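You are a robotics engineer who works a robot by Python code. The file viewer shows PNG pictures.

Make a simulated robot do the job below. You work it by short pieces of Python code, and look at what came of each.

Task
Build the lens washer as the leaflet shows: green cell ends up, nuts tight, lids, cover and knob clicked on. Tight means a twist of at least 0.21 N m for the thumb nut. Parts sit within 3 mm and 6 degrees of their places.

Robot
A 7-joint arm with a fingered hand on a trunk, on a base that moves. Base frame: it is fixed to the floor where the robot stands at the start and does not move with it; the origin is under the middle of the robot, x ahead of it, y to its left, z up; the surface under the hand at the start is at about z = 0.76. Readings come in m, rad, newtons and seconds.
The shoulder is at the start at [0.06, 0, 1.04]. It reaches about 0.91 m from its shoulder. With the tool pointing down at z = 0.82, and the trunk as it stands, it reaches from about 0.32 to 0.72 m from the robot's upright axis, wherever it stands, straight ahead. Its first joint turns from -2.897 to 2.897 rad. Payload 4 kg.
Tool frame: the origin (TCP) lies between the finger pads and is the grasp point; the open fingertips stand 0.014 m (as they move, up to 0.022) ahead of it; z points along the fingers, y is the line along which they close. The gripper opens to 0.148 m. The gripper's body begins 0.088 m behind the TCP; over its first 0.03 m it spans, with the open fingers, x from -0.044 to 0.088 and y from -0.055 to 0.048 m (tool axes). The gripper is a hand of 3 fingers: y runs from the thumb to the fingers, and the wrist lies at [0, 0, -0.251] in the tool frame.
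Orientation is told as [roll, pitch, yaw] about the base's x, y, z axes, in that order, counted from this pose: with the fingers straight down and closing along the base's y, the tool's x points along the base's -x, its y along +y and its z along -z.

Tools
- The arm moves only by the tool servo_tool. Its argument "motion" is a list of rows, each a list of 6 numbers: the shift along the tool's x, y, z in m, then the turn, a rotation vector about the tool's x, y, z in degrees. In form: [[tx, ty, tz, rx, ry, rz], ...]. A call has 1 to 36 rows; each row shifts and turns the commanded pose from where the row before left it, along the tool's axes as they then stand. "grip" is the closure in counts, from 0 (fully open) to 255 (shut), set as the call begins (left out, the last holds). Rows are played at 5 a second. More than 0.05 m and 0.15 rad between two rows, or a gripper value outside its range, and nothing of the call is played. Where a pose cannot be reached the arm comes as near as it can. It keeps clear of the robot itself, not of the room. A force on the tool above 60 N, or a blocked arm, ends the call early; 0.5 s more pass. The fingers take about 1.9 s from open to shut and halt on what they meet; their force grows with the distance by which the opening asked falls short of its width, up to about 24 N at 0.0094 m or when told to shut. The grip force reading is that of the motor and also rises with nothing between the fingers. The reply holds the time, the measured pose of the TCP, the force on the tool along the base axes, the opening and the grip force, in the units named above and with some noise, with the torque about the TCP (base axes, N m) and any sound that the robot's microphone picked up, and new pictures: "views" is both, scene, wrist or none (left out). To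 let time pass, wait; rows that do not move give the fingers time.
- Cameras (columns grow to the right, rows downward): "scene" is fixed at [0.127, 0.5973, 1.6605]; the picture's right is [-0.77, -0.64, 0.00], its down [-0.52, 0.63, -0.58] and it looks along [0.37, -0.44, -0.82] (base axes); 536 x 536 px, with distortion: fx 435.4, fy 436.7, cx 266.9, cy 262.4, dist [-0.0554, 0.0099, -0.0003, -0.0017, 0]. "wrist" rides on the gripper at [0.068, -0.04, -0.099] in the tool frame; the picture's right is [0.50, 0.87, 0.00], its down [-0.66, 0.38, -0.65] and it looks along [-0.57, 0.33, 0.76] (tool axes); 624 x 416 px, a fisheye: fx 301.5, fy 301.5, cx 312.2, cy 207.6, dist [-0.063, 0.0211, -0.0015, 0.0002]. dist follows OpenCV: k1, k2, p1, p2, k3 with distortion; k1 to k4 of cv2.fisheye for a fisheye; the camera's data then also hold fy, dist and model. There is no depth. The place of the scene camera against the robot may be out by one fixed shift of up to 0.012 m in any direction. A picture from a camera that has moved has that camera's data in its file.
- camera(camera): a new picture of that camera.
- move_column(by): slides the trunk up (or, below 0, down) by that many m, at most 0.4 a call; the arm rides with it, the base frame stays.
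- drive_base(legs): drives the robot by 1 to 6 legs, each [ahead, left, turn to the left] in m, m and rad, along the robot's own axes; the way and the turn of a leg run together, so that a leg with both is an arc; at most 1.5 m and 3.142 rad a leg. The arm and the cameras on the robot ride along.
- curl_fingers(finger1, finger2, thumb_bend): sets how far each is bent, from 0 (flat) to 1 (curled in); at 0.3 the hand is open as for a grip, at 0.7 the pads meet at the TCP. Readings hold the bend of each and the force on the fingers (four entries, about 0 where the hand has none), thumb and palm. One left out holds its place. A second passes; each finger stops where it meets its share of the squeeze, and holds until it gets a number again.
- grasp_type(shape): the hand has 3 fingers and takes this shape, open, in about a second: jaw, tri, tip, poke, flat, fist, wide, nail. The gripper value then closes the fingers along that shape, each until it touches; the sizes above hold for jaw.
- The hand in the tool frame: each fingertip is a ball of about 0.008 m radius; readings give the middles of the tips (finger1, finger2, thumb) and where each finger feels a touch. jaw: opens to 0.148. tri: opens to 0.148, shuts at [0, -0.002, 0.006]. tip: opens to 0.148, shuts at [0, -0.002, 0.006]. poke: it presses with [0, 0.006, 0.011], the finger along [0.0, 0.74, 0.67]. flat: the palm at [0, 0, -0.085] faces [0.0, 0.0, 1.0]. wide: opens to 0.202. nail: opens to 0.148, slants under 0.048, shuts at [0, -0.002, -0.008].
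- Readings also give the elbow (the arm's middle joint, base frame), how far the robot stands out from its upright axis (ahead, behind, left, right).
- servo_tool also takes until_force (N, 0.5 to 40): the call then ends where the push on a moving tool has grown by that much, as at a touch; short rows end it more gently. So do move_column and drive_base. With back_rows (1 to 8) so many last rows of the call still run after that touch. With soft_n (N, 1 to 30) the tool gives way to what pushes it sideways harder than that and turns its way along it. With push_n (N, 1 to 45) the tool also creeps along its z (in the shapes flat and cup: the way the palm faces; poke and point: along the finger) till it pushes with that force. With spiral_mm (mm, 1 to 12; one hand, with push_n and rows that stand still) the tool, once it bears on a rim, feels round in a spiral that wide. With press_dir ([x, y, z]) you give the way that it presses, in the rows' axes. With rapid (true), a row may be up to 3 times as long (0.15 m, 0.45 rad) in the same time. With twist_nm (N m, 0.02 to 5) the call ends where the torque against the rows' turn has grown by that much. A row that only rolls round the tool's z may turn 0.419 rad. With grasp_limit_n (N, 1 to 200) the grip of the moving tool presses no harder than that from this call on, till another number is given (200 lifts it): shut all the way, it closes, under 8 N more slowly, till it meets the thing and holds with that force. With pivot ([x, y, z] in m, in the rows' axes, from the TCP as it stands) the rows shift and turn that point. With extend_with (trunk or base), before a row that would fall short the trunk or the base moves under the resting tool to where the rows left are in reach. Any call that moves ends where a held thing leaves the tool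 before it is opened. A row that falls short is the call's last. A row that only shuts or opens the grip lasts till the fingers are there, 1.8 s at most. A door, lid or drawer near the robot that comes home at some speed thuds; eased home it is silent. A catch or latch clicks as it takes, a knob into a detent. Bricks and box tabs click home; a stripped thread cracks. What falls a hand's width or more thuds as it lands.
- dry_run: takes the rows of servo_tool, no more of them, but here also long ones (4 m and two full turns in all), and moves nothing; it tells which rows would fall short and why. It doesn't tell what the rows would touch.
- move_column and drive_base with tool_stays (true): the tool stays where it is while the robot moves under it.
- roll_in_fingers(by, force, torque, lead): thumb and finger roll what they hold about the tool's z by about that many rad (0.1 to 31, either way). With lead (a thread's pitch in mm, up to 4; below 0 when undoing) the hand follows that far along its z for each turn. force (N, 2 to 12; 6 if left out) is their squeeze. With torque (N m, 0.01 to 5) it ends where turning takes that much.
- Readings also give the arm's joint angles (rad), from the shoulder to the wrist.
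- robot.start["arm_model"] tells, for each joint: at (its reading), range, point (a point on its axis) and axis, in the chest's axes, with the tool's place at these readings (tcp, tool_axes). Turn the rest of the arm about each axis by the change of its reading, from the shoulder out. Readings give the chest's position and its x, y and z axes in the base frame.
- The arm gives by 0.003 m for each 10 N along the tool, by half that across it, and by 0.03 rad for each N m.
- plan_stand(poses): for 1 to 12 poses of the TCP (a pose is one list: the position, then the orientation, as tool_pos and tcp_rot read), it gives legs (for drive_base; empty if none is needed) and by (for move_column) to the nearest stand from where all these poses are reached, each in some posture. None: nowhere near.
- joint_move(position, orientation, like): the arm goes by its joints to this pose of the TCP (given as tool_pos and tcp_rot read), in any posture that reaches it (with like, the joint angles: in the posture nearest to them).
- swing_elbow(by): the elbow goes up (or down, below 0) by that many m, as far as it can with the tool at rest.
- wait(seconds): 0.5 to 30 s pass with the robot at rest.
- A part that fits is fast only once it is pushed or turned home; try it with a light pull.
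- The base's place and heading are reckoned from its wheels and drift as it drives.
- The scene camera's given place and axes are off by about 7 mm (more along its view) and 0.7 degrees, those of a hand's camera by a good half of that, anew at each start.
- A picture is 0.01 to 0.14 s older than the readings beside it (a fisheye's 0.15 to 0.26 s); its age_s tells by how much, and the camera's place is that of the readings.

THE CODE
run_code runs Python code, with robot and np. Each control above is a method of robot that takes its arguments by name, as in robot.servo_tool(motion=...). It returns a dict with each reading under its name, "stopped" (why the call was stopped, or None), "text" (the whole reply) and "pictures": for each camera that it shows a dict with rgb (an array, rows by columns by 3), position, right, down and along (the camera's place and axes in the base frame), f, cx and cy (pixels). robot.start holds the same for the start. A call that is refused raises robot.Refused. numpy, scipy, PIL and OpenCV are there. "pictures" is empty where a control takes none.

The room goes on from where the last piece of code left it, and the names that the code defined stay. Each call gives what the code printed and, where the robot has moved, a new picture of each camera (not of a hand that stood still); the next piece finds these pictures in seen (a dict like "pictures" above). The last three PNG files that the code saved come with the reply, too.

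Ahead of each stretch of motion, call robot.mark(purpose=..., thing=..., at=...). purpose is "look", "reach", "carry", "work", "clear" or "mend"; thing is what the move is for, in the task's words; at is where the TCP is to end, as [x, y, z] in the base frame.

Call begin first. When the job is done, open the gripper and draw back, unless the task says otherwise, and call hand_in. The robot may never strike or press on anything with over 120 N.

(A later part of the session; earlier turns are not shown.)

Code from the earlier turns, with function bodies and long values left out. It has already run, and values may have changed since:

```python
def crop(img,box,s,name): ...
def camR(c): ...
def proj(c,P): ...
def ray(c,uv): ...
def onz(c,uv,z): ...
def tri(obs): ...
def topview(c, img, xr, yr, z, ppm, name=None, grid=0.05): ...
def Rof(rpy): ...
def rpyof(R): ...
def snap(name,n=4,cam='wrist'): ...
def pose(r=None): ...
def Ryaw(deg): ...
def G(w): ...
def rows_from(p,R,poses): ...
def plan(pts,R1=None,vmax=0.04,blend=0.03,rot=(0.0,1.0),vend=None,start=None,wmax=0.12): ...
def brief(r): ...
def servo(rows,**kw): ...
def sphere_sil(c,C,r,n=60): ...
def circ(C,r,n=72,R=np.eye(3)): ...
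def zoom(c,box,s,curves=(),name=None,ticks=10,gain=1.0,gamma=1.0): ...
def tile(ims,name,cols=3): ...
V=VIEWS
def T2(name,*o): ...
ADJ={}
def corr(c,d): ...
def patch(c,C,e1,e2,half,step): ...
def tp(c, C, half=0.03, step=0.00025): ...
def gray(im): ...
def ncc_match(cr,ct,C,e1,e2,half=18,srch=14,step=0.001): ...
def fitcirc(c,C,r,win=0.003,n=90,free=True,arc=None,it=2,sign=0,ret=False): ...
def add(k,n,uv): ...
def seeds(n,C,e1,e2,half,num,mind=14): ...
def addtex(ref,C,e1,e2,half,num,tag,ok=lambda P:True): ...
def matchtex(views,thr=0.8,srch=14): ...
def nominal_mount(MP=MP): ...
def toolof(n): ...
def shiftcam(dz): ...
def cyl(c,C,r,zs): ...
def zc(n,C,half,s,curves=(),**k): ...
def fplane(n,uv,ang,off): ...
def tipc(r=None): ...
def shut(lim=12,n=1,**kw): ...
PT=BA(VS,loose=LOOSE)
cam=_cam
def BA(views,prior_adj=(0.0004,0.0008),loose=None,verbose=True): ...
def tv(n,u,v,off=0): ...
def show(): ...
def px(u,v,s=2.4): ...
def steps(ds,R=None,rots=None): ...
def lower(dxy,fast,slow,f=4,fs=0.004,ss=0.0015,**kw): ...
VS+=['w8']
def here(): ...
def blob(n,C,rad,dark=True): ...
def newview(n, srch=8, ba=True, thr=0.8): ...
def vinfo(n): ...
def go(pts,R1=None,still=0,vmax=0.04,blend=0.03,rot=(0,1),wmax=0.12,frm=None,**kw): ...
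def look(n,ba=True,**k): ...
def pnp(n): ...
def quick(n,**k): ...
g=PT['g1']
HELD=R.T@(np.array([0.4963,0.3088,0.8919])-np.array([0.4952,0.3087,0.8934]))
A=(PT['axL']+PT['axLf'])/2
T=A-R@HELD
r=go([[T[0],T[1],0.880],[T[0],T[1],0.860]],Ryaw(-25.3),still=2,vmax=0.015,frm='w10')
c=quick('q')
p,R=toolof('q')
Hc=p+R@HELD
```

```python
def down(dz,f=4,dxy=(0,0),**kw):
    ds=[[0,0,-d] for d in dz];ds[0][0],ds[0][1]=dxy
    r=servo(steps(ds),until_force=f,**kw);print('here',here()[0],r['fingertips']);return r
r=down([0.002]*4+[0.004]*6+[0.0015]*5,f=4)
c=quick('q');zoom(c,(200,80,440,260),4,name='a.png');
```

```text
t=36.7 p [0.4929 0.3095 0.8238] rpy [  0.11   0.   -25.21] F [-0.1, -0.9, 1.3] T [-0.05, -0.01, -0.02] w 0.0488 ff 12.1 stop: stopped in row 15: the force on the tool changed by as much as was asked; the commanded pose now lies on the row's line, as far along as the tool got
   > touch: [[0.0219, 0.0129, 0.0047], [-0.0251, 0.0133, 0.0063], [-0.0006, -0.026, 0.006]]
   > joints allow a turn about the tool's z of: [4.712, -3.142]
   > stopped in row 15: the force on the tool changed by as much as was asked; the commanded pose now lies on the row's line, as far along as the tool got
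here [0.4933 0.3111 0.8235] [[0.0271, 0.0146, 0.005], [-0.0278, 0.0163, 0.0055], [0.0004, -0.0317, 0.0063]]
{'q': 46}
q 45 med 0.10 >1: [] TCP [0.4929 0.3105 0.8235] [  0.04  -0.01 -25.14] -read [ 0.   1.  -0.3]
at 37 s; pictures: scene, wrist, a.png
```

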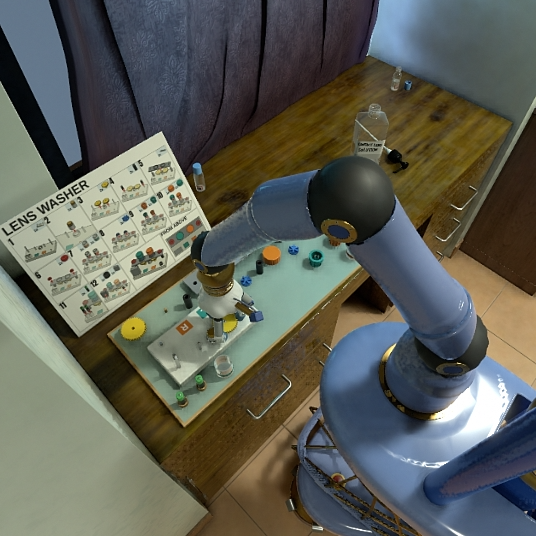

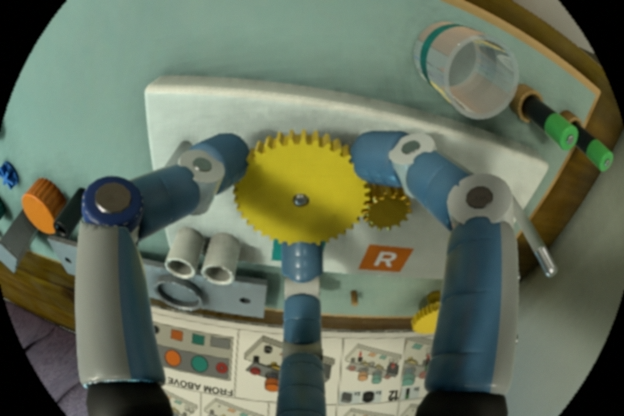

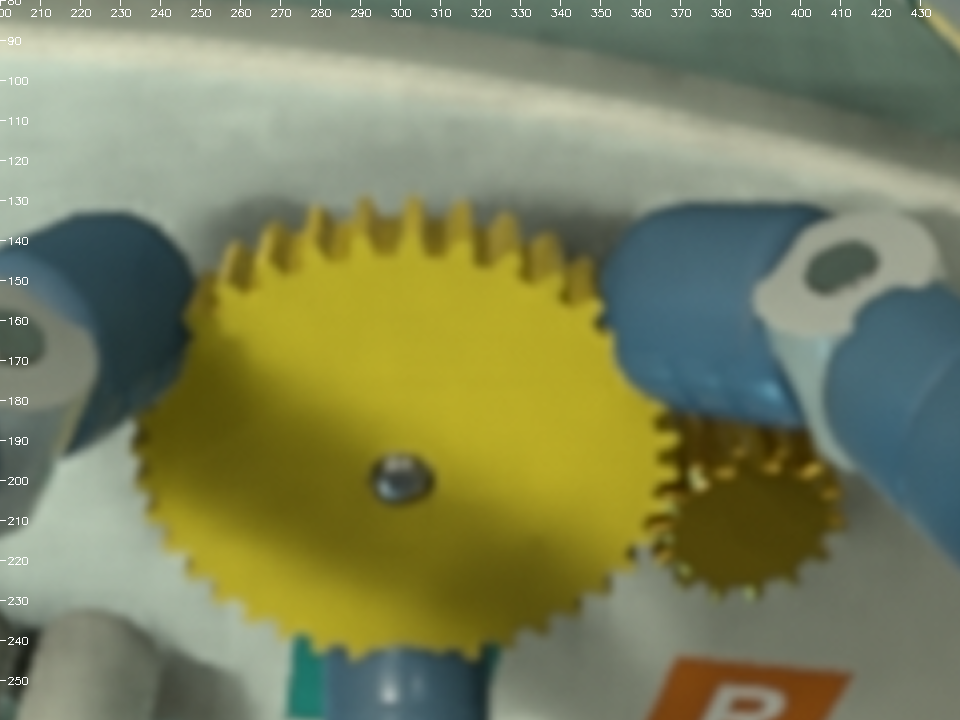

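```python
def release(w):
    r=servo([[0]*6],grip=G(w));return r
robot.mark(purpose='clear',thing='first gear',at=[0.493,0.311,0.88])
release(0.062)
g=PT['g2'];p,R=toolof('q')
robot.mark(purpose='reach',thing='second gear',at=[g[0],g[1],0.803])
r=go([[p[0],p[1],0.90],[g[0],g[1],0.89],[g[0],g[1],0.808]],Ryaw(-45.3),grip=G(0.066),still=2,rot=(0.25,0.8),blend=0.04,frm='q')
c=quick('q');p,R=toolof('q');d=onz(c,blob('q',g,0.003),g[2])[0]-p;print('gear rel TCP',d*1000,tipc())
zoom(c,(170,100,440,300),4,cyl(c,g,0.028,[g[2]]),name='a.png',ticks=20);
```

```text
t=37.9 p [0.4929 0.3096 0.8236] rpy [  0.11   0.   -25.21] F [-0.7, -0.7, -1.0] T [0.02, 0.01, 0.02] w 0.0619 ff 0.1 stop: None
   > mean force: [0.01, -0.35, 0.72]
   > joints allow a turn about the tool's z of: [4.712, -3.142]
t=40.9 p [0.647  0.4469 0.8061] rpy [ -0.4    0.17 -45.49] F [0.6, 0.1, -0.4] T [-0.01, 0.0, 0.0] w 0.0657 ff 0.0 stop: None
   > mean force: [0.23, 0.03, -0.6]
   > joints allow a turn about the tool's z of: [3.665, -2.967]
{'q': 17}
q 16 med 0.24 >1: [] TCP [0.648  0.4475 0.8069] [ -0.42   0.16 -45.48] -read [1.  0.6 0.8]
gear rel TCP [-0.5033  1.9549 -5.7027] (array([-0.0005, -0.001 ,  0.0061]), np.float64(0.040847267938973086))
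at 41 s; pictures: scene, wrist, a.png
```

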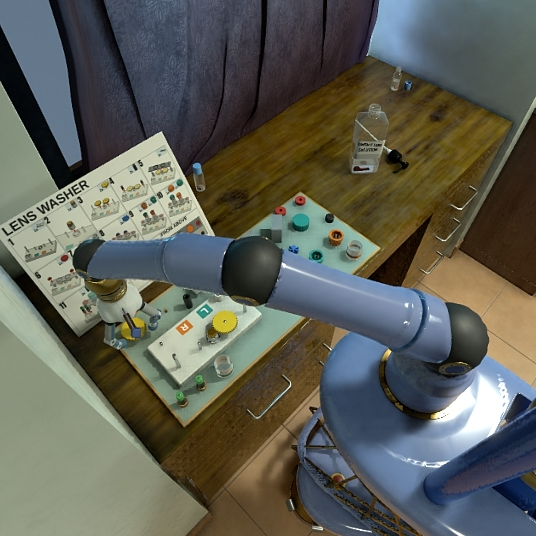

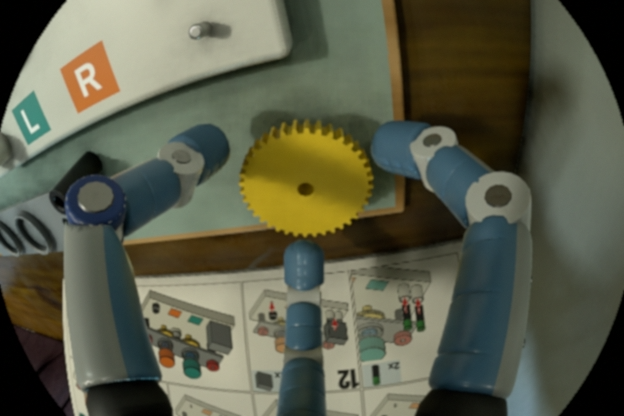

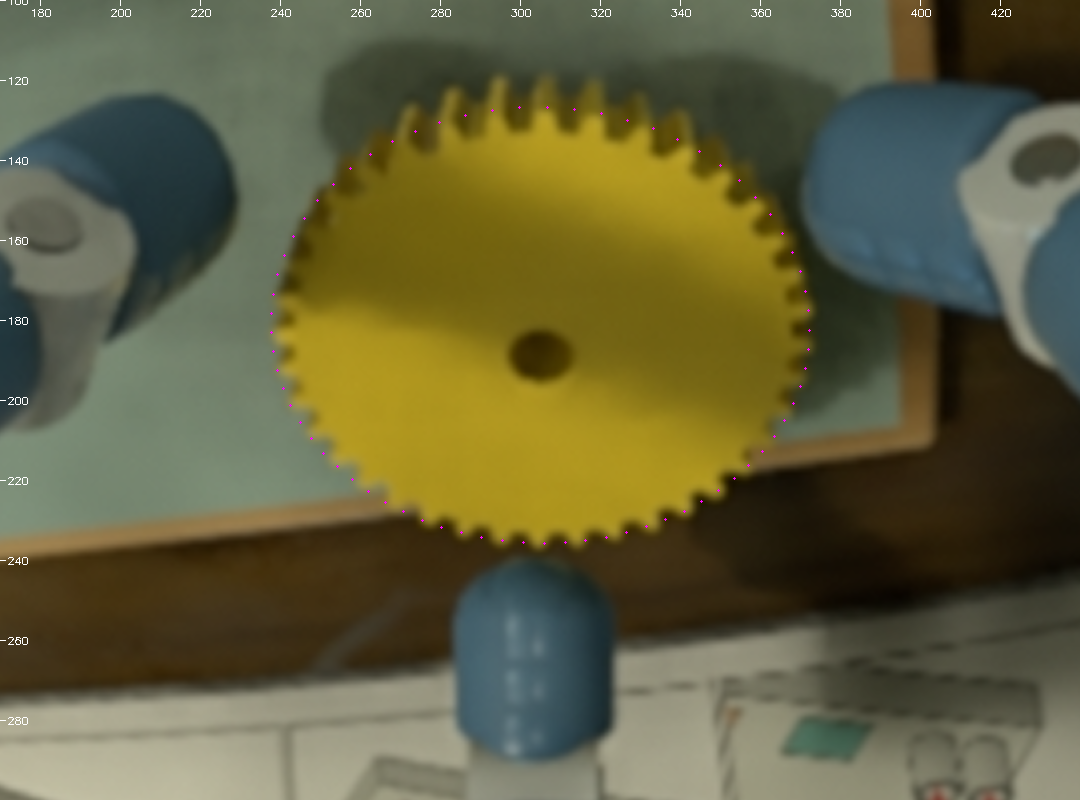

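```python
r=servo(steps([[d[0]-0.0004,d[1],d[2]+0.0015]]))
r=shut(7)
c=quick('q');p,R=toolof('q');HELD=R.T@(onz(c,blob('q',g,0.003),g[2])[0]-p);print(HELD)
assert 0.045<r['gripper_width']<0.053
robot.mark(purpose='carry',thing='second gear',at=[0.5,0.384,0.825])
A=(PT['axR']+PT['axRf'])/2
r=go([[p[0],p[1],0.91],[A[0],A[1],0.92],[A[0],A[1],0.893]],Ryaw(-45.3),still=2,blend=0.04,frm='q',grasp_limit_n=12)
c=look('w11');p,R=toolof('w11');print(r['fingertips'],tipc())
Hc=p+R@HELD
zoom(c,(200,50,440,260),5,[proj(c,PT[k]) for k in('axR','axRf')]+cyl(c,Hc,0.028,[Hc[2]])+cyl(c,PT['axL'],0.028,[0.8225]),name='a.png',ticks=10);print(Hc,onz(c,blob('w11',Hc,0.003),Hc[2]))
```

```text
t=41.6 p [0.6479 0.4477 0.8024] rpy [ -0.4    0.17 -45.49] F [0.8, -0.7, 0.6] T [-0.02, 0.02, 0.01] w 0.0657 ff 0.0 stop: None
   > joints allow a turn about the tool's z of: [3.665, -2.967]
t=43.1 p [0.6481 0.4476 0.8024] rpy [ -0.4    0.17 -45.49] F [0.7, -0.1, 0.7] T [-0.02, 0.01, 0.0] w 0.0497 ff 7.1 stop: None
   > mean force: [0.21, 0.1, 0.01]
   > touch: [[0.0234, 0.0124, 0.0047], [-0.0227, 0.0139, 0.0047], [0.0014, -0.0246, 0.005]]
   > joints allow a turn about the tool's z of: [3.665, -2.967]
[[0.0282, 0.016, 0.0058], [-0.028, 0.016, 0.0048], [0.0004, -0.0313, 0.0044]] [5.2, 5.8, 0.1, 0.0, 6.0, 0.0] (array([0.0001, 0.0007, 0.005 ]), np.float64(0.03199728377871912))
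{'q': 15}
q 14 med 0.36 >1: ['M139'] TCP [0.6477 0.4501 0.8027] [ -0.32   0.21 -45.52] -read [-0.4  2.5  0.3]
[-0.0002  0.0007  0.0015]
t=45.7 p [0.4985 0.3857 0.8907] rpy [  0.    -0.06 -45.32] F [0.4, -0.2, 1.1] T [-0.01, 0.03, 0.02] w 0.0485 ff 12.0 stop: None
   > mean force: [0.47, 0.31, -0.26]
   > touch: [[0.0233, 0.0127, 0.0049], [-0.0226, 0.0142, 0.0062], [0.0009, -0.0265, 0.0065]]
   > joints allow a turn about the tool's z of: [4.189, -3.491]
{'w11': 71}
w11 71 med 0.07 >1: [] TCP [0.4999 0.3863 0.8907] [  0.02   0.01 -45.45] -read [1.4 0.6 0. ]
[[0.0279, 0.016, 0.0055], [-0.0274, 0.0152, 0.006], [0.0, -0.0314, 0.0066]] (array([0.0005, 0.0002, 0.006 ]), np.float64(0.03163659859252333))
[0.5005 0.3867 0.8892] [[0.5007 0.3866 0.8892]]
at 46 s; pictures: scene, wrist, a.png
```

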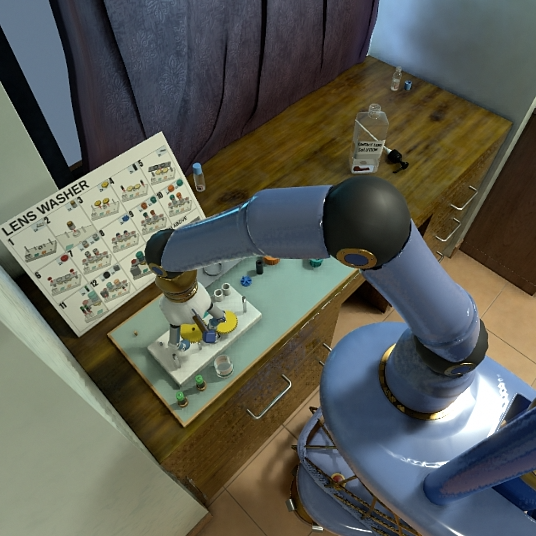

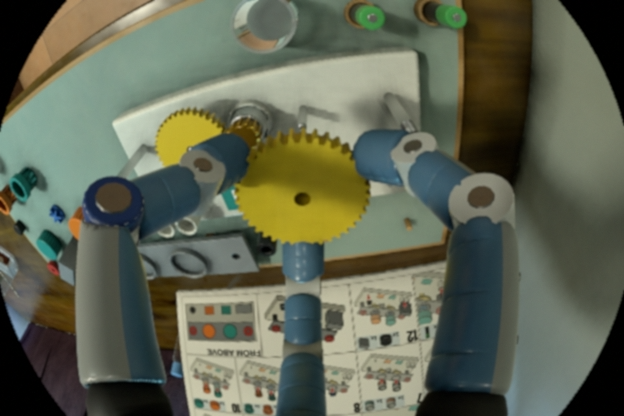

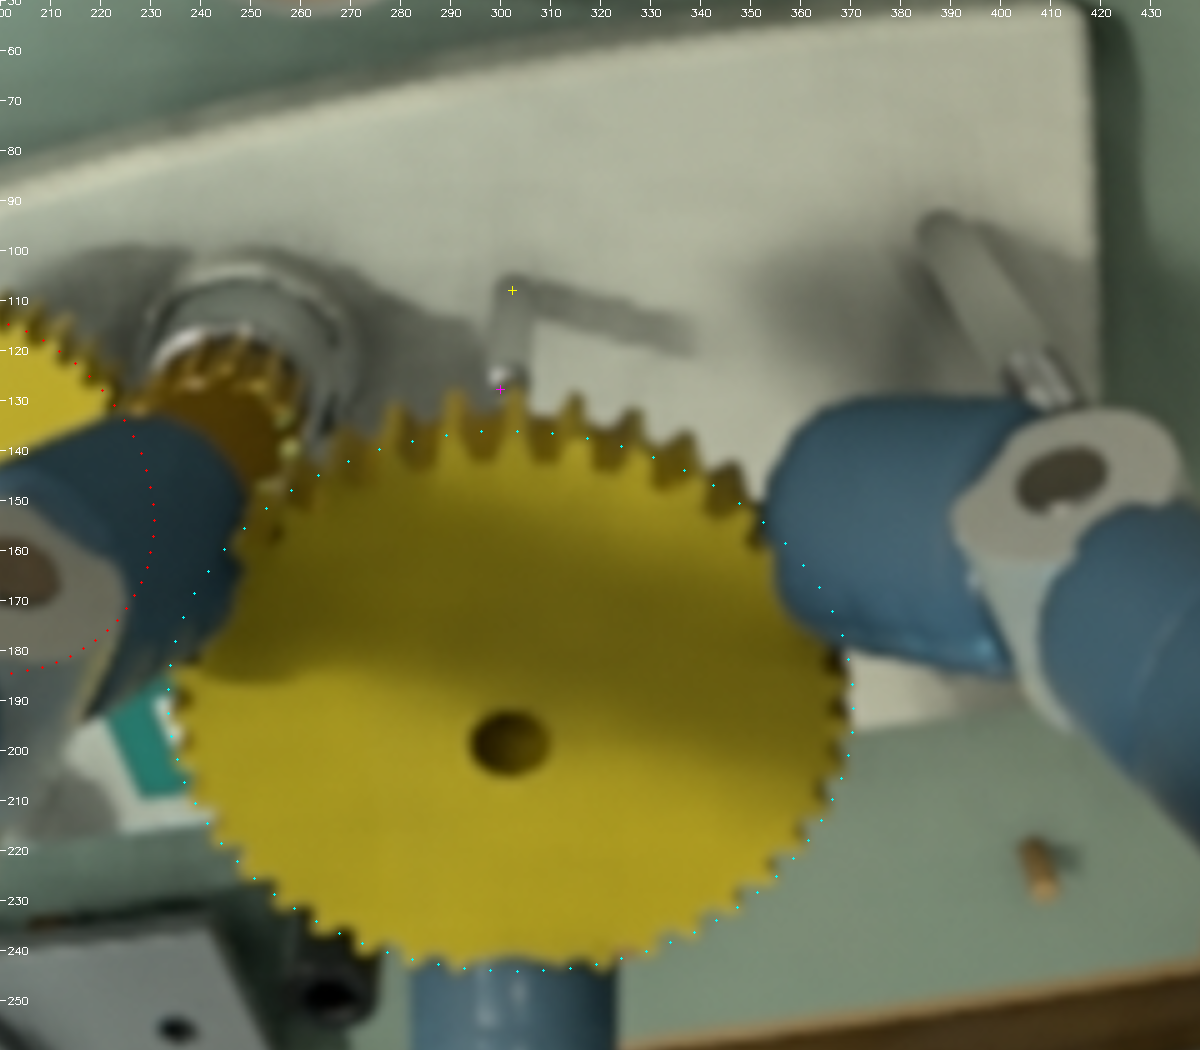

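```python
add('axRf','w11',(302.6,108.2));add('axR','w11',(301.3,127.0));add('postRf','w11',(387.7,96.5));add('postRf','w7',(465.8,141.5));add('postRf','w6',(1121/2.4,96/2.4))
BA(VS,verbose=False);print([PT[k] for k in('axR','axRf','postR','postRf')])
p,R=toolof('w11');HELD=np.array([-0.0004,0.0007,0.0015])
A=np.array([0.5005,0.3845,0.822]);T=A-R@HELD
r=go([[T[0],T[1],0.878],[T[0],T[1],0.860]],Ryaw(-45.4),still=2,vmax=0.015,frm='w11')
c=quick('q');p,R=toolof('q');e=A-(p+R@HELD);print('err',e*1000)
if np.hypot(*e[:2])<0.0015:
    r=down([0.002]*4+[0.004]*6+[0.0015]*5,f=4,dxy=e[:2])
    c=quick('q');zoom(c,(160,80,440,260),4,name='a.png');
```

```text
[array([0.5008, 0.3844, 0.8222]), array([0.5007, 0.3846, 0.7918]), array([0.507 , 0.4435, 0.8518]), array([0.5057, 0.4432, 0.7927])]
t=46.8 p [0.499  0.3823 0.8599] rpy [  0.     0.06 -45.44] F [-0.2, 0.5, 0.9] T [0.0, -0.01, 0.0] w 0.0485 ff 12.0 stop: None
   > mean force: [0.14, -0.26, -0.47]
   > touch: [[0.0228, 0.0135, 0.0056], [-0.0227, 0.0139, 0.0061], [0.0006, -0.0266, 0.0063]]
   > joints allow a turn about the tool's z of: [4.189, -3.491]
{'q': 52}
q 52 med 0.11 >1: [] TCP [0.4994 0.3831 0.8608] [ -0.05   0.05 -45.46] -read [0.4 0.8 0.9]
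err [  0.3076   1.1689 -37.3467]
t=50.6 p [0.4993 0.383  0.8238] rpy [  0.     0.   -45.38] F [0.6, -1.0, 2.2] T [0.03, 0.0, 0.01] w 0.0485 ff 12.4 stop: stopped in row 15: the force on the tool changed by as much as was asked; the commanded pose now lies on the row's line, as far along as the tool got
   > touch: [[0.0226, 0.0129, 0.0056], [-0.0231, 0.0144, 0.0061], [0.0009, -0.0261, 0.0054]]
   > joints allow a turn about the tool's z of: [4.189, -3.491]
   > stopped in row 15: the force on the tool changed by as much as was asked; the commanded pose now lies on the row's line, as far along as the tool got
here [0.5004 0.384  0.8237] [[0.0279, 0.016, 0.0055], [-0.0274, 0.0152, 0.006], [0.0, -0.0314, 0.0066]]
{'q': 30}
q 30 med 0.14 >1: [] TCP [0.4998 0.3845 0.823 ] [  0.08  -0.01 -45.43] -read [ 0.5  1.5 -0.8]
at 51 s; pictures: scene, wrist, a.png
```

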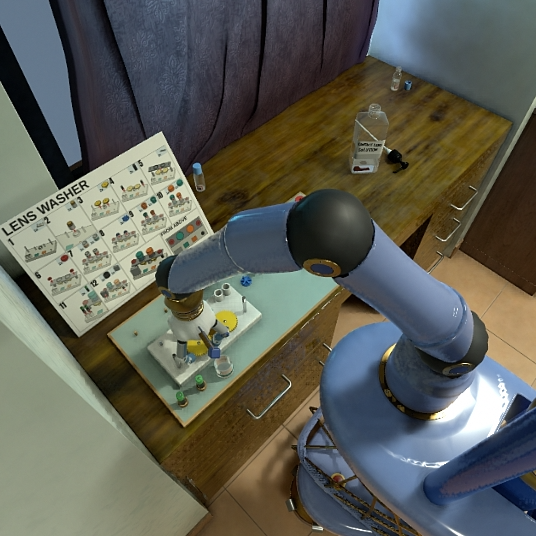

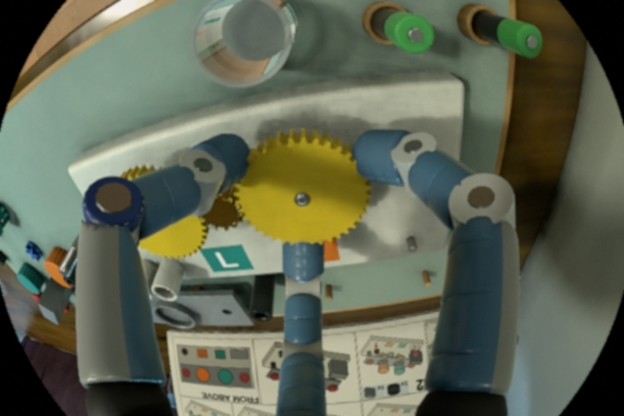

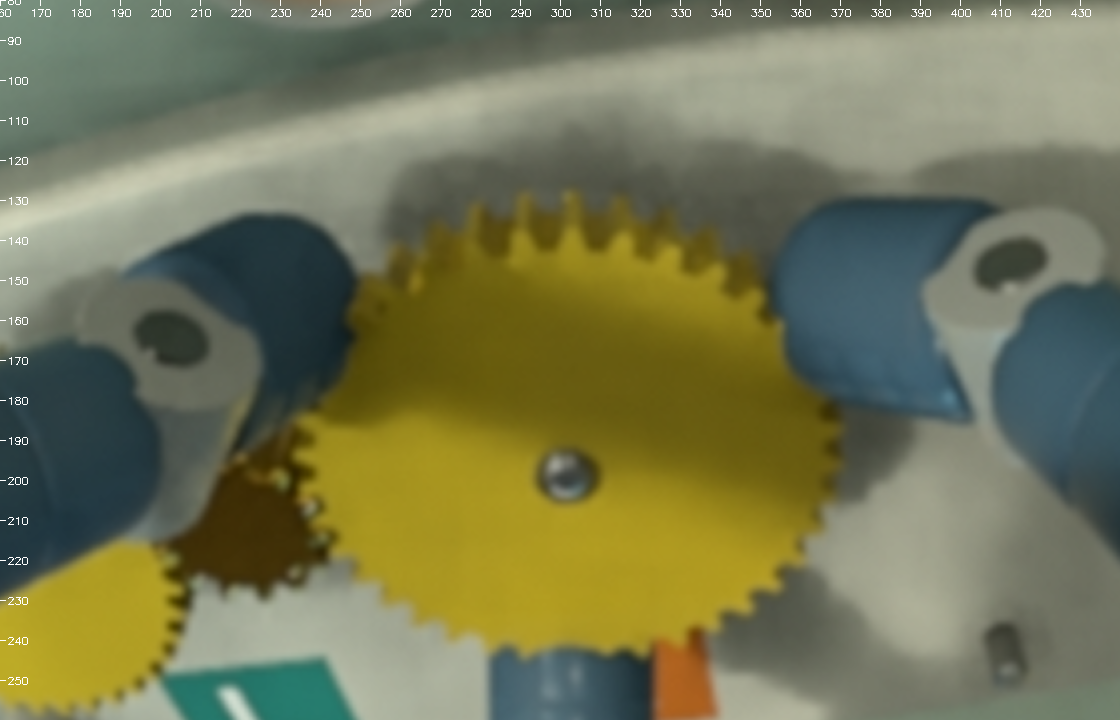

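```python
V['q2']=V['q'];ADJ['q2']=ADJ['q']
add('sp1','w0',(150+710/3.4-.35,760/3.4-.35));add('sp1','w1',(606/2.4-.3,352/2.4-.3));add('sp1','w2',(972/2.4-.3,526/2.4-.3))
BA(VS,verbose=False);print(PT['sp1'],PT['sp2'])
ims=[]
for k,ns in(('sp2',('w9','w1','w8','s0')),('sp1',('w2','w1','w10','s0'))):
    P=PT[k]
    for n in ns:
        h={'w9':40,'s0':14}.get(n,24)
        ims.append(zc(n,P-[0,0,0.017],h,180/h,cyl(cam(n),P,0.008,[P[2],0.770])+cyl(cam(n),P,0.0045,[P[2]]),gamma=0.55))
tile(ims,'a.png',4)
```

```text
[0.5459 0.137  0.8083] [0.6102 0.3177 0.8078]
at 51 s; pictures: a.png
```

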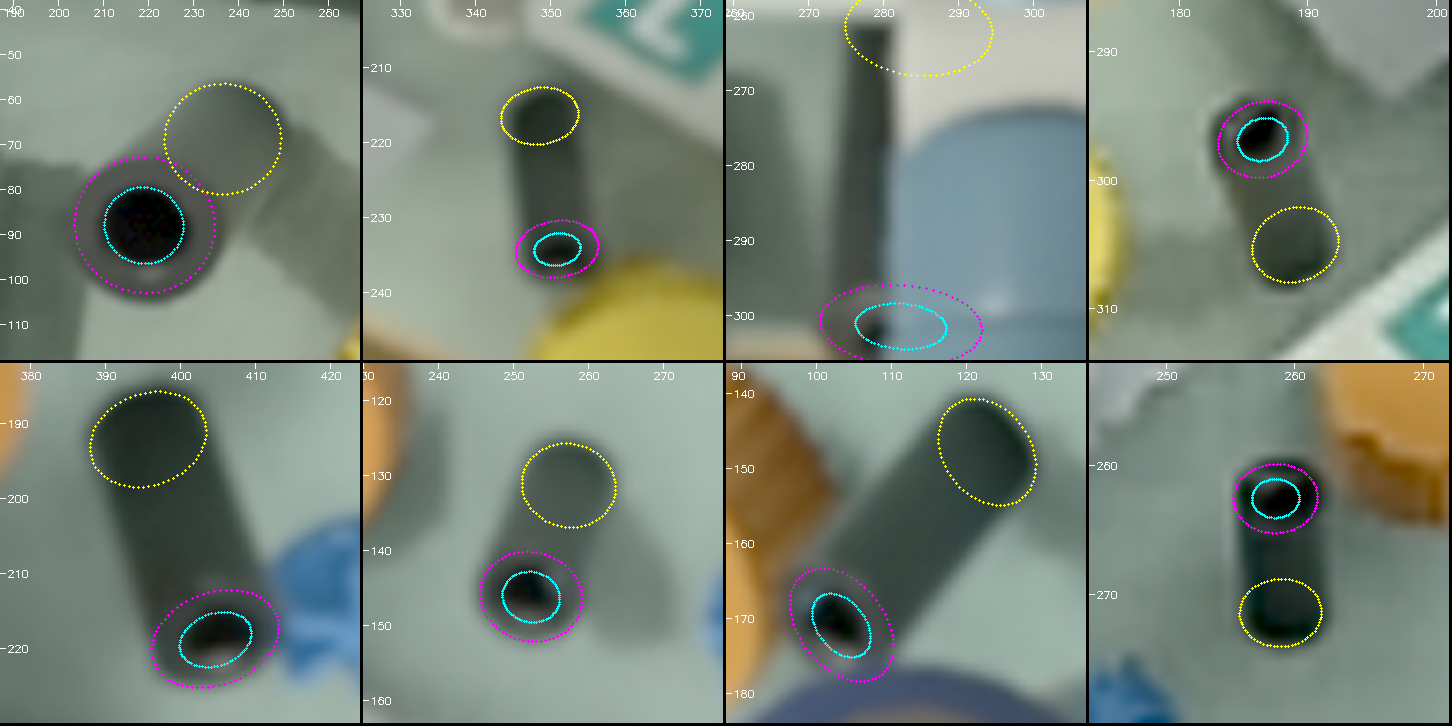

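```python
robot.mark(purpose='clear',thing='second gear',at=[0.5,0.384,0.88])
release(0.062)
g=PT['sp2'];p,R=toolof('q')
robot.mark(purpose='reach',thing='first spacer',at=[g[0],g[1],0.806])
r=go([[p[0],p[1],0.862]],frm='q',vmax=0.03)
r=go([[p[0]+0.02,p[1]-0.005,0.88],[g[0],g[1],0.87],[g[0],g[1],0.812]],Ryaw(-45),grip=G(0.032),still=2,blend=0.03)
c=quick('q');p,R=toolof('q');C,rr,inl=fitcirc(c,g,0.008,0.002);d=C-p;print('rel TCP',d*1000,rr,inl,(g-p)*1000,tipc())
zoom(c,(220,120,390,280),6,cyl(c,g,0.008,[g[2],0.770]),name='a.png',ticks=20,gamma=0.6);
```

```text
t=51.8 p [0.4987 0.3833 0.8224] rpy [  0.     0.   -45.38] F [-0.1, 0.0, 0.5] T [-0.04, 0.03, 0.01] w 0.0623 ff 0.0 stop: None
   > mean force: [-0.09, -0.12, 0.87]
   > joints allow a turn about the tool's z of: [4.189, -3.491]
t=52.6 p [0.4992 0.3835 0.8623] rpy [  0.11  -0.52 -45.38] F [0.2, 1.0, -0.7] T [-0.02, -0.03, 0.0] w 0.0627 ff 0.1 stop: None
   > joints allow a turn about the tool's z of: [4.189, -3.491]
t=54.5 p [0.6097 0.3182 0.8105] rpy [  0.11   0.34 -44.81] F [-0.5, -0.2, -1.1] T [0.03, 0.0, 0.01] w 0.0324 ff 0.1 stop: None
   > mean force: [0.23, -0.02, -0.21]
   > joints allow a turn about the tool's z of: [4.189, -3.142]
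{'q': 18}
q 18 med 0.14 >1: [] TCP [0.6106 0.3191 0.8107] [  0.08   0.41 -44.83] -read [0.9 0.9 0.2]
rel TCP [ 0.9847 -1.1328 -2.9027] 0.008895281648791232 0.7555555555555555 [-0.3515 -1.3852 -2.9027] (array([-0.0008,  0.0001,  0.0058]), np.float64(0.024184970215447184))
at 55 s; pictures: scene, wrist, a.png
```

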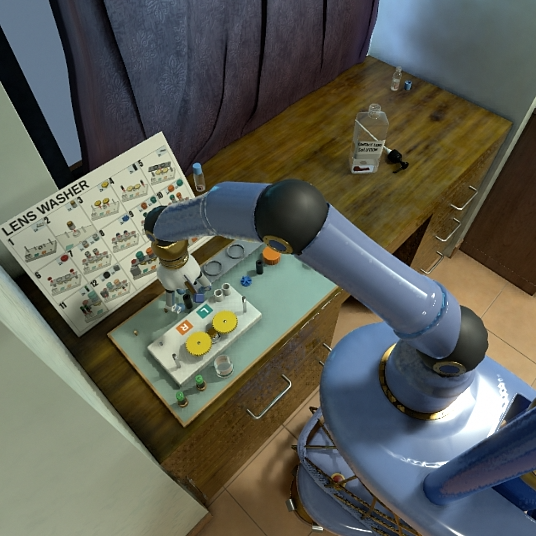

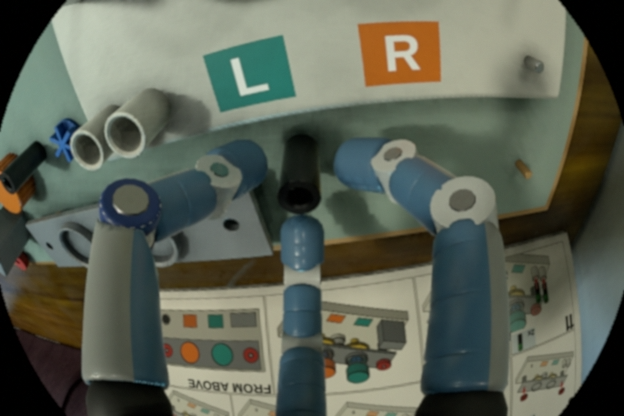

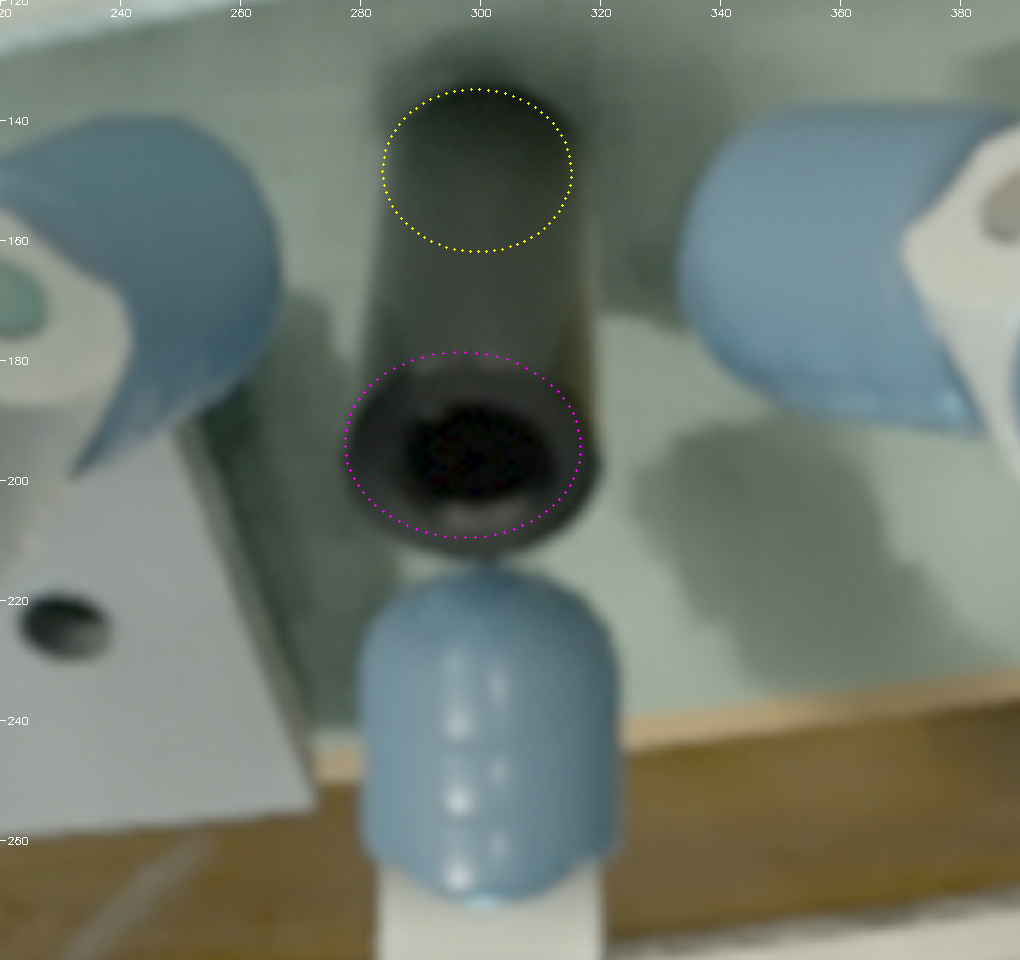

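```python
r=servo(steps([[-0.0003,-0.0005,-0.005]]))
r=shut(7)
c=quick('q');p,R=toolof('q');V['h0']=V['q'];ADJ['h0']=ADJ['q']
a=zoom(c,(260,120,345,230),7,cyl(c,p,0.0085,[0.809,0.770]),ticks=10,gamma=0.6)
assert 0.008<r['gripper_width']<0.02
robot.mark(purpose='carry',thing='first spacer',at=[0.506,0.443,0.828])
A=(PT['postR']+PT['postRf'])/2
r=go([[p[0],p[1],0.89],[A[0],A[1],0.94],[A[0],A[1],0.908]],Ryaw(-45),still=2,blend=0.04,frm='q',grasp_limit_n=12)
dz=0.770-p[2]
c=look('w12');p,R=toolof('w12');print(r['fingertips'],tipc())
b=zoom(c,(260,90,345,230),7,cyl(c,p,0.0085,[p[2]+dz+0.039,p[2]+dz])+cyl(c,A,0.0033,[0.852,0.792]),ticks=10,gamma=0.6)
tile([a,b],'a.png',2);print(dz)
```

```text
t=55.2 p [0.6086 0.3172 0.805 ] rpy [  0.23   0.34 -44.98] F [0.2, 0.8, 0.3] T [-0.02, 0.02, -0.03] w 0.0324 ff 0.1 stop: None
   > joints allow a turn about the tool's z of: [4.189, -3.142]
t=56.5 p [0.6085 0.3175 0.805 ] rpy [  0.11   0.23 -44.81] F [0.4, 0.4, 0.3] T [-0.01, -0.05, 0.01] w 0.0133 ff 7.3 stop: None
   > mean force: [-0.03, -0.08, 0.1]
   > touch: [[0.008, 0.006, 0.005], [-0.0077, 0.0037, 0.0057], [-0.0001, -0.0072, 0.0058]]
   > joints allow a turn about the tool's z of: [4.189, -3.142]
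[[0.0126, 0.0076, 0.0062], [-0.0112, 0.007, 0.006], [0.0003, -0.0125, 0.0061]] [5.9, 6.1, 0.0, 0.1, 6.1, 0.0] (array([0.0009, 0.001 , 0.0061]), np.float64(0.013482635374858488))
{'q': 20}
q 20 med 0.14 >1: [] TCP [0.6096 0.3182 0.8057] [  0.2    0.32 -44.85] -read [1.1 0.7 0.7]
t=59.0 p [0.5055 0.4414 0.9081] rpy [ -0.11  -0.11 -45.03] F [-0.2, -0.2, 0.8] T [-0.01, 0.02, 0.02] w 0.0139 ff 8.4 stop: None
   > mean force: [-0.41, 0.4, -0.59]
   > touch: [[0.0073, 0.0055, 0.0056], [-0.0081, 0.0037, 0.0054], [0.0, -0.0076, 0.0059]]
   > joints allow a turn about the tool's z of: [4.014, -3.491]
{'w12': 102}
w12 102 med 0.06 >1: [] TCP [0.5063 0.4419 0.9089] [ -0.07  -0.06 -44.95] -read [0.8 0.5 0.8]
[[0.0133, 0.0082, 0.0048], [-0.0112, 0.007, 0.006], [0.0002, -0.0136, 0.005]] (array([0.0014, 0.0005, 0.0053]), np.float64(0.014167402392327616))
-0.035674030682902313
at 59 s; pictures: scene, wrist, a.png
```

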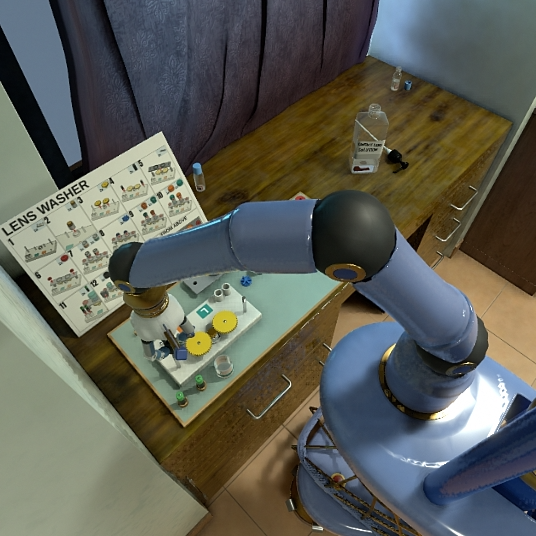

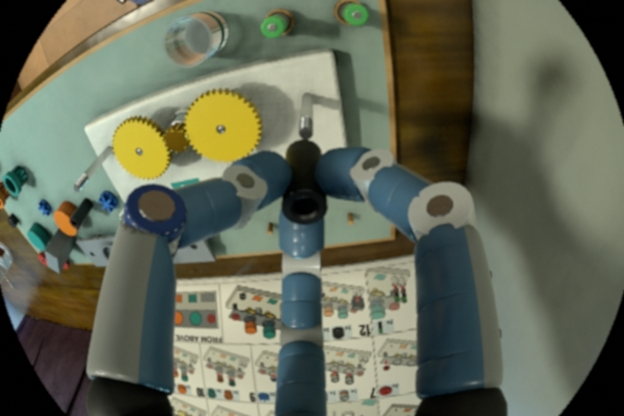

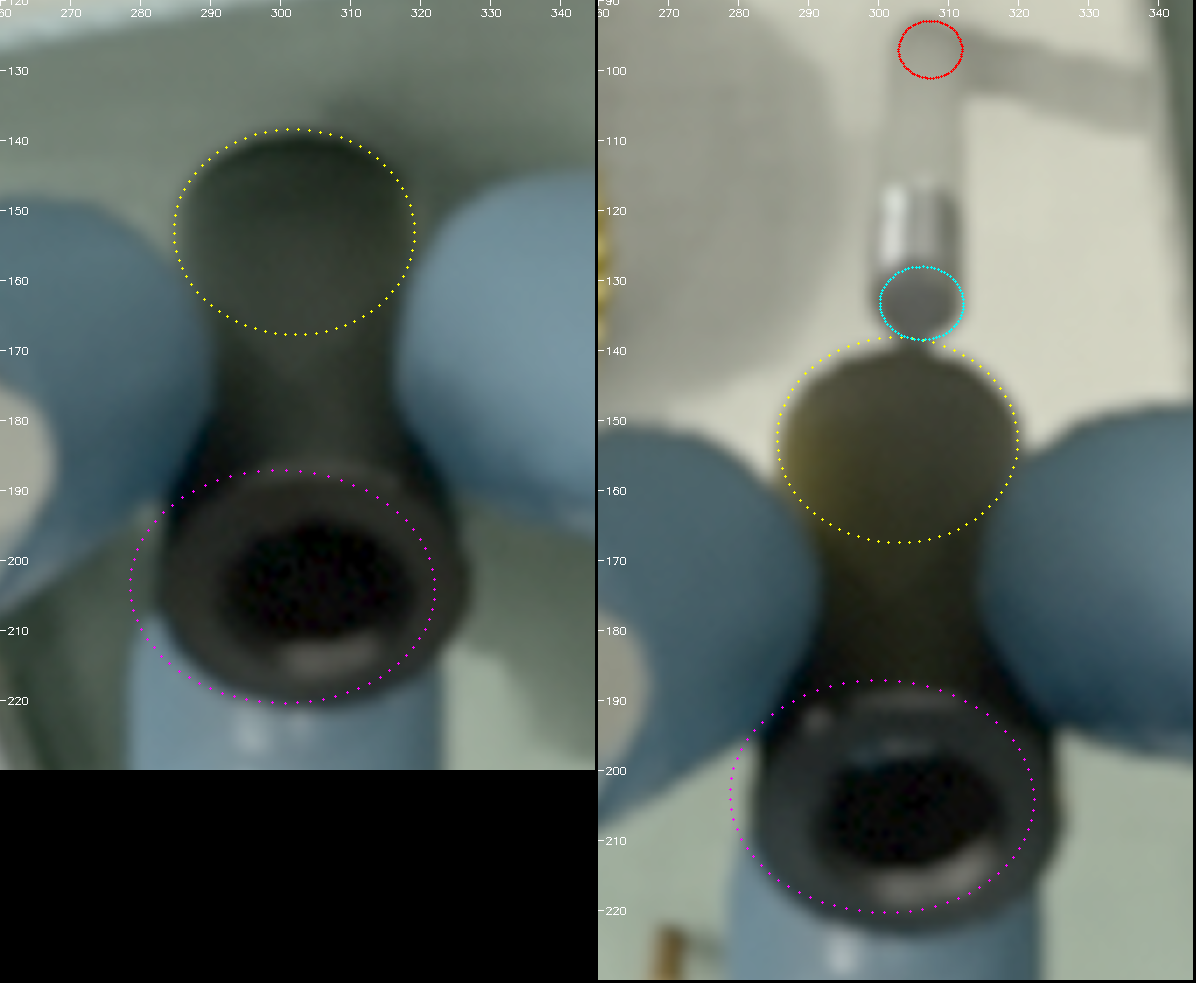

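```python
def nearfit(n,C,r,span=65,win=0.002,free=False):
    c=cam(n);d=c['position']-C;a=np.degrees(np.arctan2(d[1],d[0]));return fitcirc(c,C,r,win,n=40,free=free,arc=(a-span,a+span))
def farfit(n,C,r,span=90,win=0.002,free=False):
    c=cam(n);d=C-c['position'];a=np.degrees(np.arctan2(d[1],d[0]));return fitcirc(c,C,r,win,n=40,free=free,arc=(a-span,a+span))
add('postR','w12',(305.2,133.6));add('postRf','w12',(307.2,97.0))
for k in('axL','axR'): pass
BA(VS,verbose=False);print(PT['postR'],PT['postRf'])
p,R=toolof('w12');c=cam('w12')
Cb,rr,inl=nearfit('w12',p+[0,0,dz],0.0085,80);Ct,r2,i2=farfit('w12',p+[0,0,dz+0.039],0.0085,100,0.003)
print('bottom',(Cb-p)*1000,inl,'top',(Ct-p)*1000,i2);Pt=onz(c,(305.2,133.6),0.852)[0];print(Pt,(Pt-Cb)*1000)
HELD=R.T@(Cb-p);T=Pt-R@HELD
r=go([[T[0],T[1],p[2]-0.008],[T[0],T[1],T[2]+0.004]],Ryaw(-45),still=2,vmax=0.01,frm='w12')
c=quick('q');p,R=toolof('q');e=Pt-(p+R@HELD);print('err',e*1000)
zoom(c,(260,90,345,230),7,cyl(c,p+R@HELD,0.0085,[(p+R@HELD)[2]])+cyl(c,Pt,0.0036,[0.852,0.792]),ticks=10,gamma=0.6,name='a.png');
```

```text
[0.5066 0.4429 0.8521] [0.5061 0.4433 0.7922]
bottom [  0.7108   0.1308 -35.674 ] 0.85 top [2.3996 0.5624 3.326 ] 0.625
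[0.5065 0.4429 0.852 ] [ -0.6366   0.7373 -21.3598]
t=59.9 p [0.5055 0.4402 0.8907] rpy [ -0.11  -0.11 -45.03] F [0.8, 0.4, -0.2] T [-0.04, 0.03, 0.0] w 0.0139 ff 7.9 stop: None
   > mean force: [-0.26, 0.02, -0.49]
   > touch: [[0.0078, 0.005, 0.0046], [-0.0078, 0.0041, 0.0064], [0.0, -0.0074, 0.0062]]
   > joints allow a turn about the tool's z of: [4.014, -3.491]
{'q': 95}
q 95 med 0.07 >1: [] TCP [0.5057 0.4426 0.8915] [ -0.12  -0.09 -44.94] -read [0.2 2.4 0.8]
err [ 0.0244  0.137  -3.865 ]
at 60 s; pictures: scene, wrist, a.png
```

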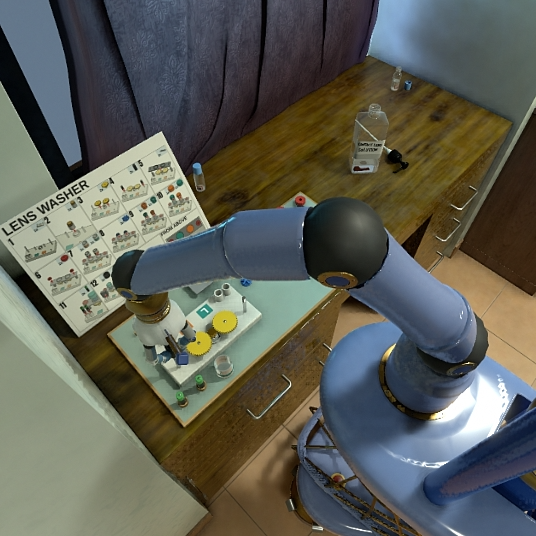

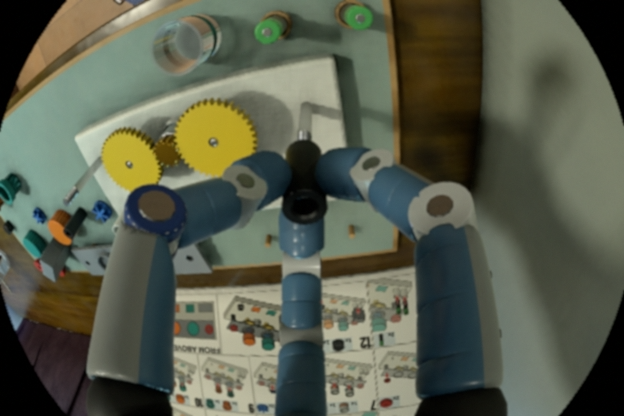

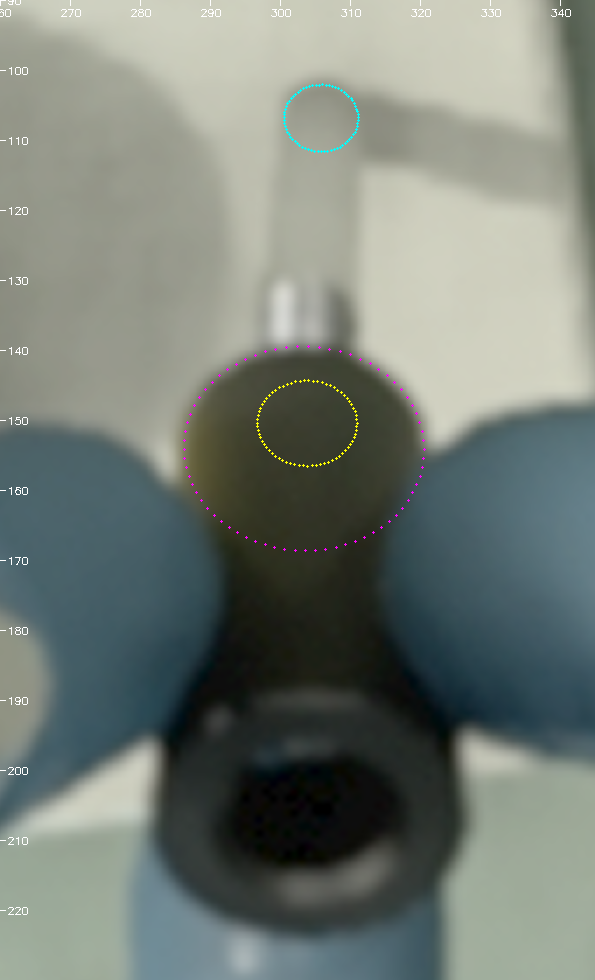

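```python
def downs(ds,f=4,**kw):
    r=servo(steps(ds),until_force=f,**kw);print('here',here()[0],r['fingertips']);return r
r=downs([[0,0,-0.002]]*4+[[-0.0002,-0.00005,-0.005]]*6+[[0,0,-0.005]]*4+[[0,0,-0.002]]*6,f=4)
c=quick('q');zoom(c,(200,80,400,260),4,name='a.png',gamma=0.7);
```

```text
t=64.5 p [0.5042 0.4427 0.8252] rpy [ -0.11  -0.11 -45.03] F [-0.8, -1.0, 2.2] T [-0.02, -0.02, -0.05] w 0.0143 ff 12.5 stop: stopped in row 20: the force on the tool changed by as much as was asked; the commanded pose now lies on the row's line, as far along as the tool got
   > touch: [[0.0082, 0.0048, 0.0054], [-0.008, 0.004, 0.0047], [0.0001, -0.0086, 0.0052]]
   > joints allow a turn about the tool's z of: [4.014, -3.491]
   > stopped in row 20: the force on the tool changed by as much as was asked; the commanded pose now lies on the row's line, as far along as the tool got
here [0.5053 0.4436 0.8254] [[0.012, 0.0075, 0.0045], [-0.0114, 0.0062, 0.0047], [0.0002, -0.0136, 0.005]]
{'q': 45}
q 44 med 0.08 >1: [] TCP [0.5048 0.4428 0.8255] [ -0.07  -0.07 -44.97] -read [0.6 0.1 0.3]
at 64 s; pictures: scene, wrist, a.png
```

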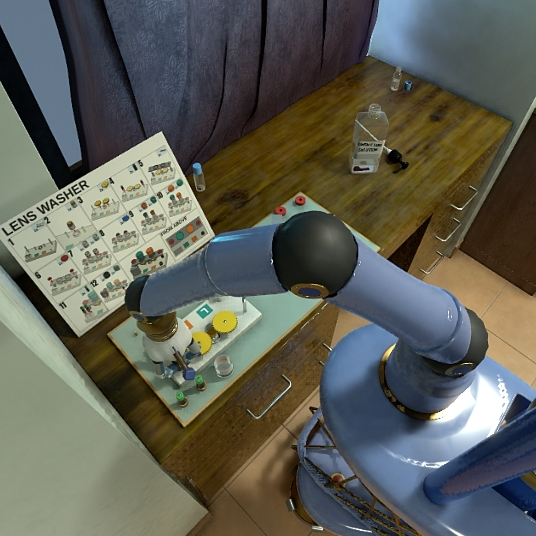

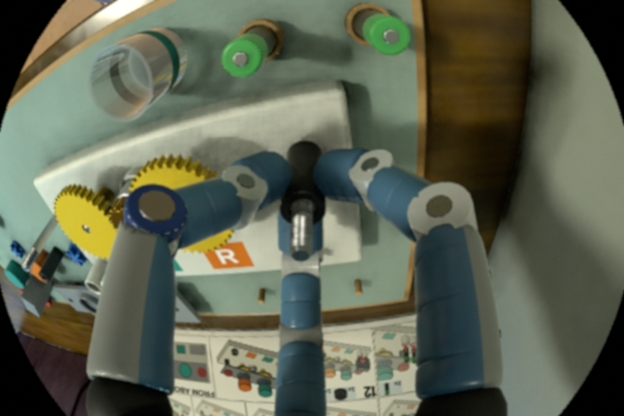

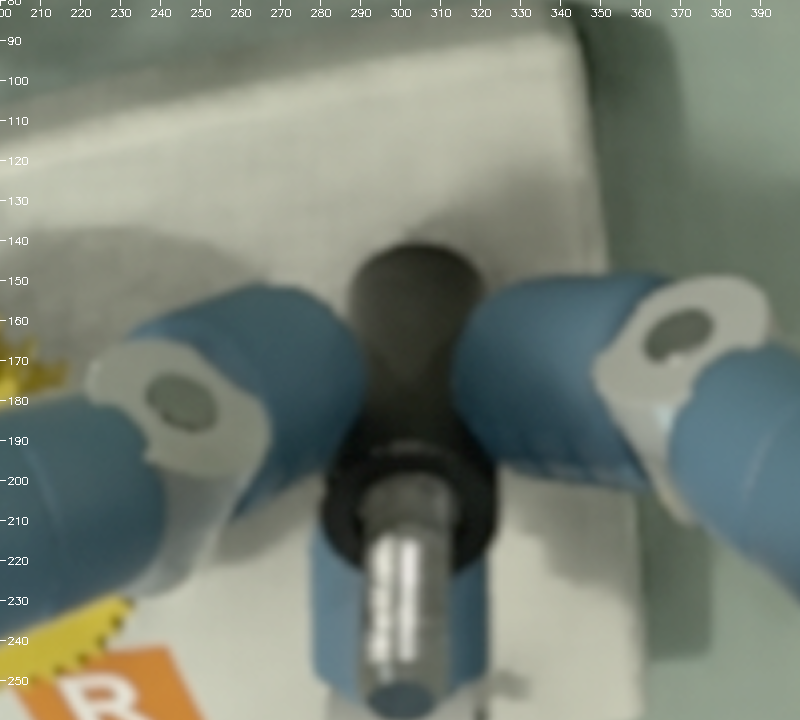

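```python
V['w13']=V['q'];ADJ['w13']=ADJ['q']
robot.mark(purpose='clear',thing='first spacer',at=[0.505,0.443,0.885])
release(0.028)
g=PT['sp1'].copy();g[2]=0.809;p,R=toolof('q')
robot.mark(purpose='reach',thing='second spacer',at=[g[0],g[1],0.806])
r=go([[p[0],p[1],0.905],[g[0],g[1],0.89],[g[0],g[1],0.812]],Ryaw(-45),grip=G(0.032),still=2,blend=0.03,frm='q',vmax=0.045)
c=quick('q');p,R=toolof('q');C,rr,inl=farfit('q',g,0.0085,100);Cb,_,i2=nearfit('q',[g[0],g[1],0.7705],0.0085);d=C-p;print('rel TCP',d*1000,inl,(Cb-p)*1000,i2,(g-p)*1000,tipc())
zoom(c,(220,120,390,280),6,cyl(c,C,0.0085,[g[2],0.7705]),name='a.png',ticks=20,gamma=0.6);
```

```text
t=65.7 p [0.5044 0.4418 0.8242] rpy [ -0.11  -0.11 -45.03] F [0.2, 0.4, 0.6] T [-0.01, 0.01, 0.01] w 0.028 ff 0.0 stop: None
   > mean force: [0.16, -0.03, 0.98]
   > joints allow a turn about the tool's z of: [4.014, -3.491]
t=69.0 p [0.5454 0.1363 0.8095] rpy [ -0.11  -0.06 -45.03] F [-0.1, 0.2, -0.1] T [-0.03, 0.03, -0.05] w 0.0318 ff 0.1 stop: None
   > mean force: [0.17, 0.04, 0.06]
   > joints allow a turn about the tool's z of: [4.712, -2.967]
{'q': 28}
q 28 med 0.09 >1: [] TCP [0.5458 0.1367 0.8102] [ -0.08  -0.11 -44.98] -read [0.4 0.4 0.7]
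rel TCP [-0.4896 -0.4638 -1.2328] 0.95 [ -0.95    -0.3024 -39.7328] 0.975 [ 0.0805  0.2249 -1.2328] (array([ 0.0001, -0.0002,  0.0058]), np.float64(0.02388209615156687))
at 69 s; pictures: scene, wrist, a.png
```

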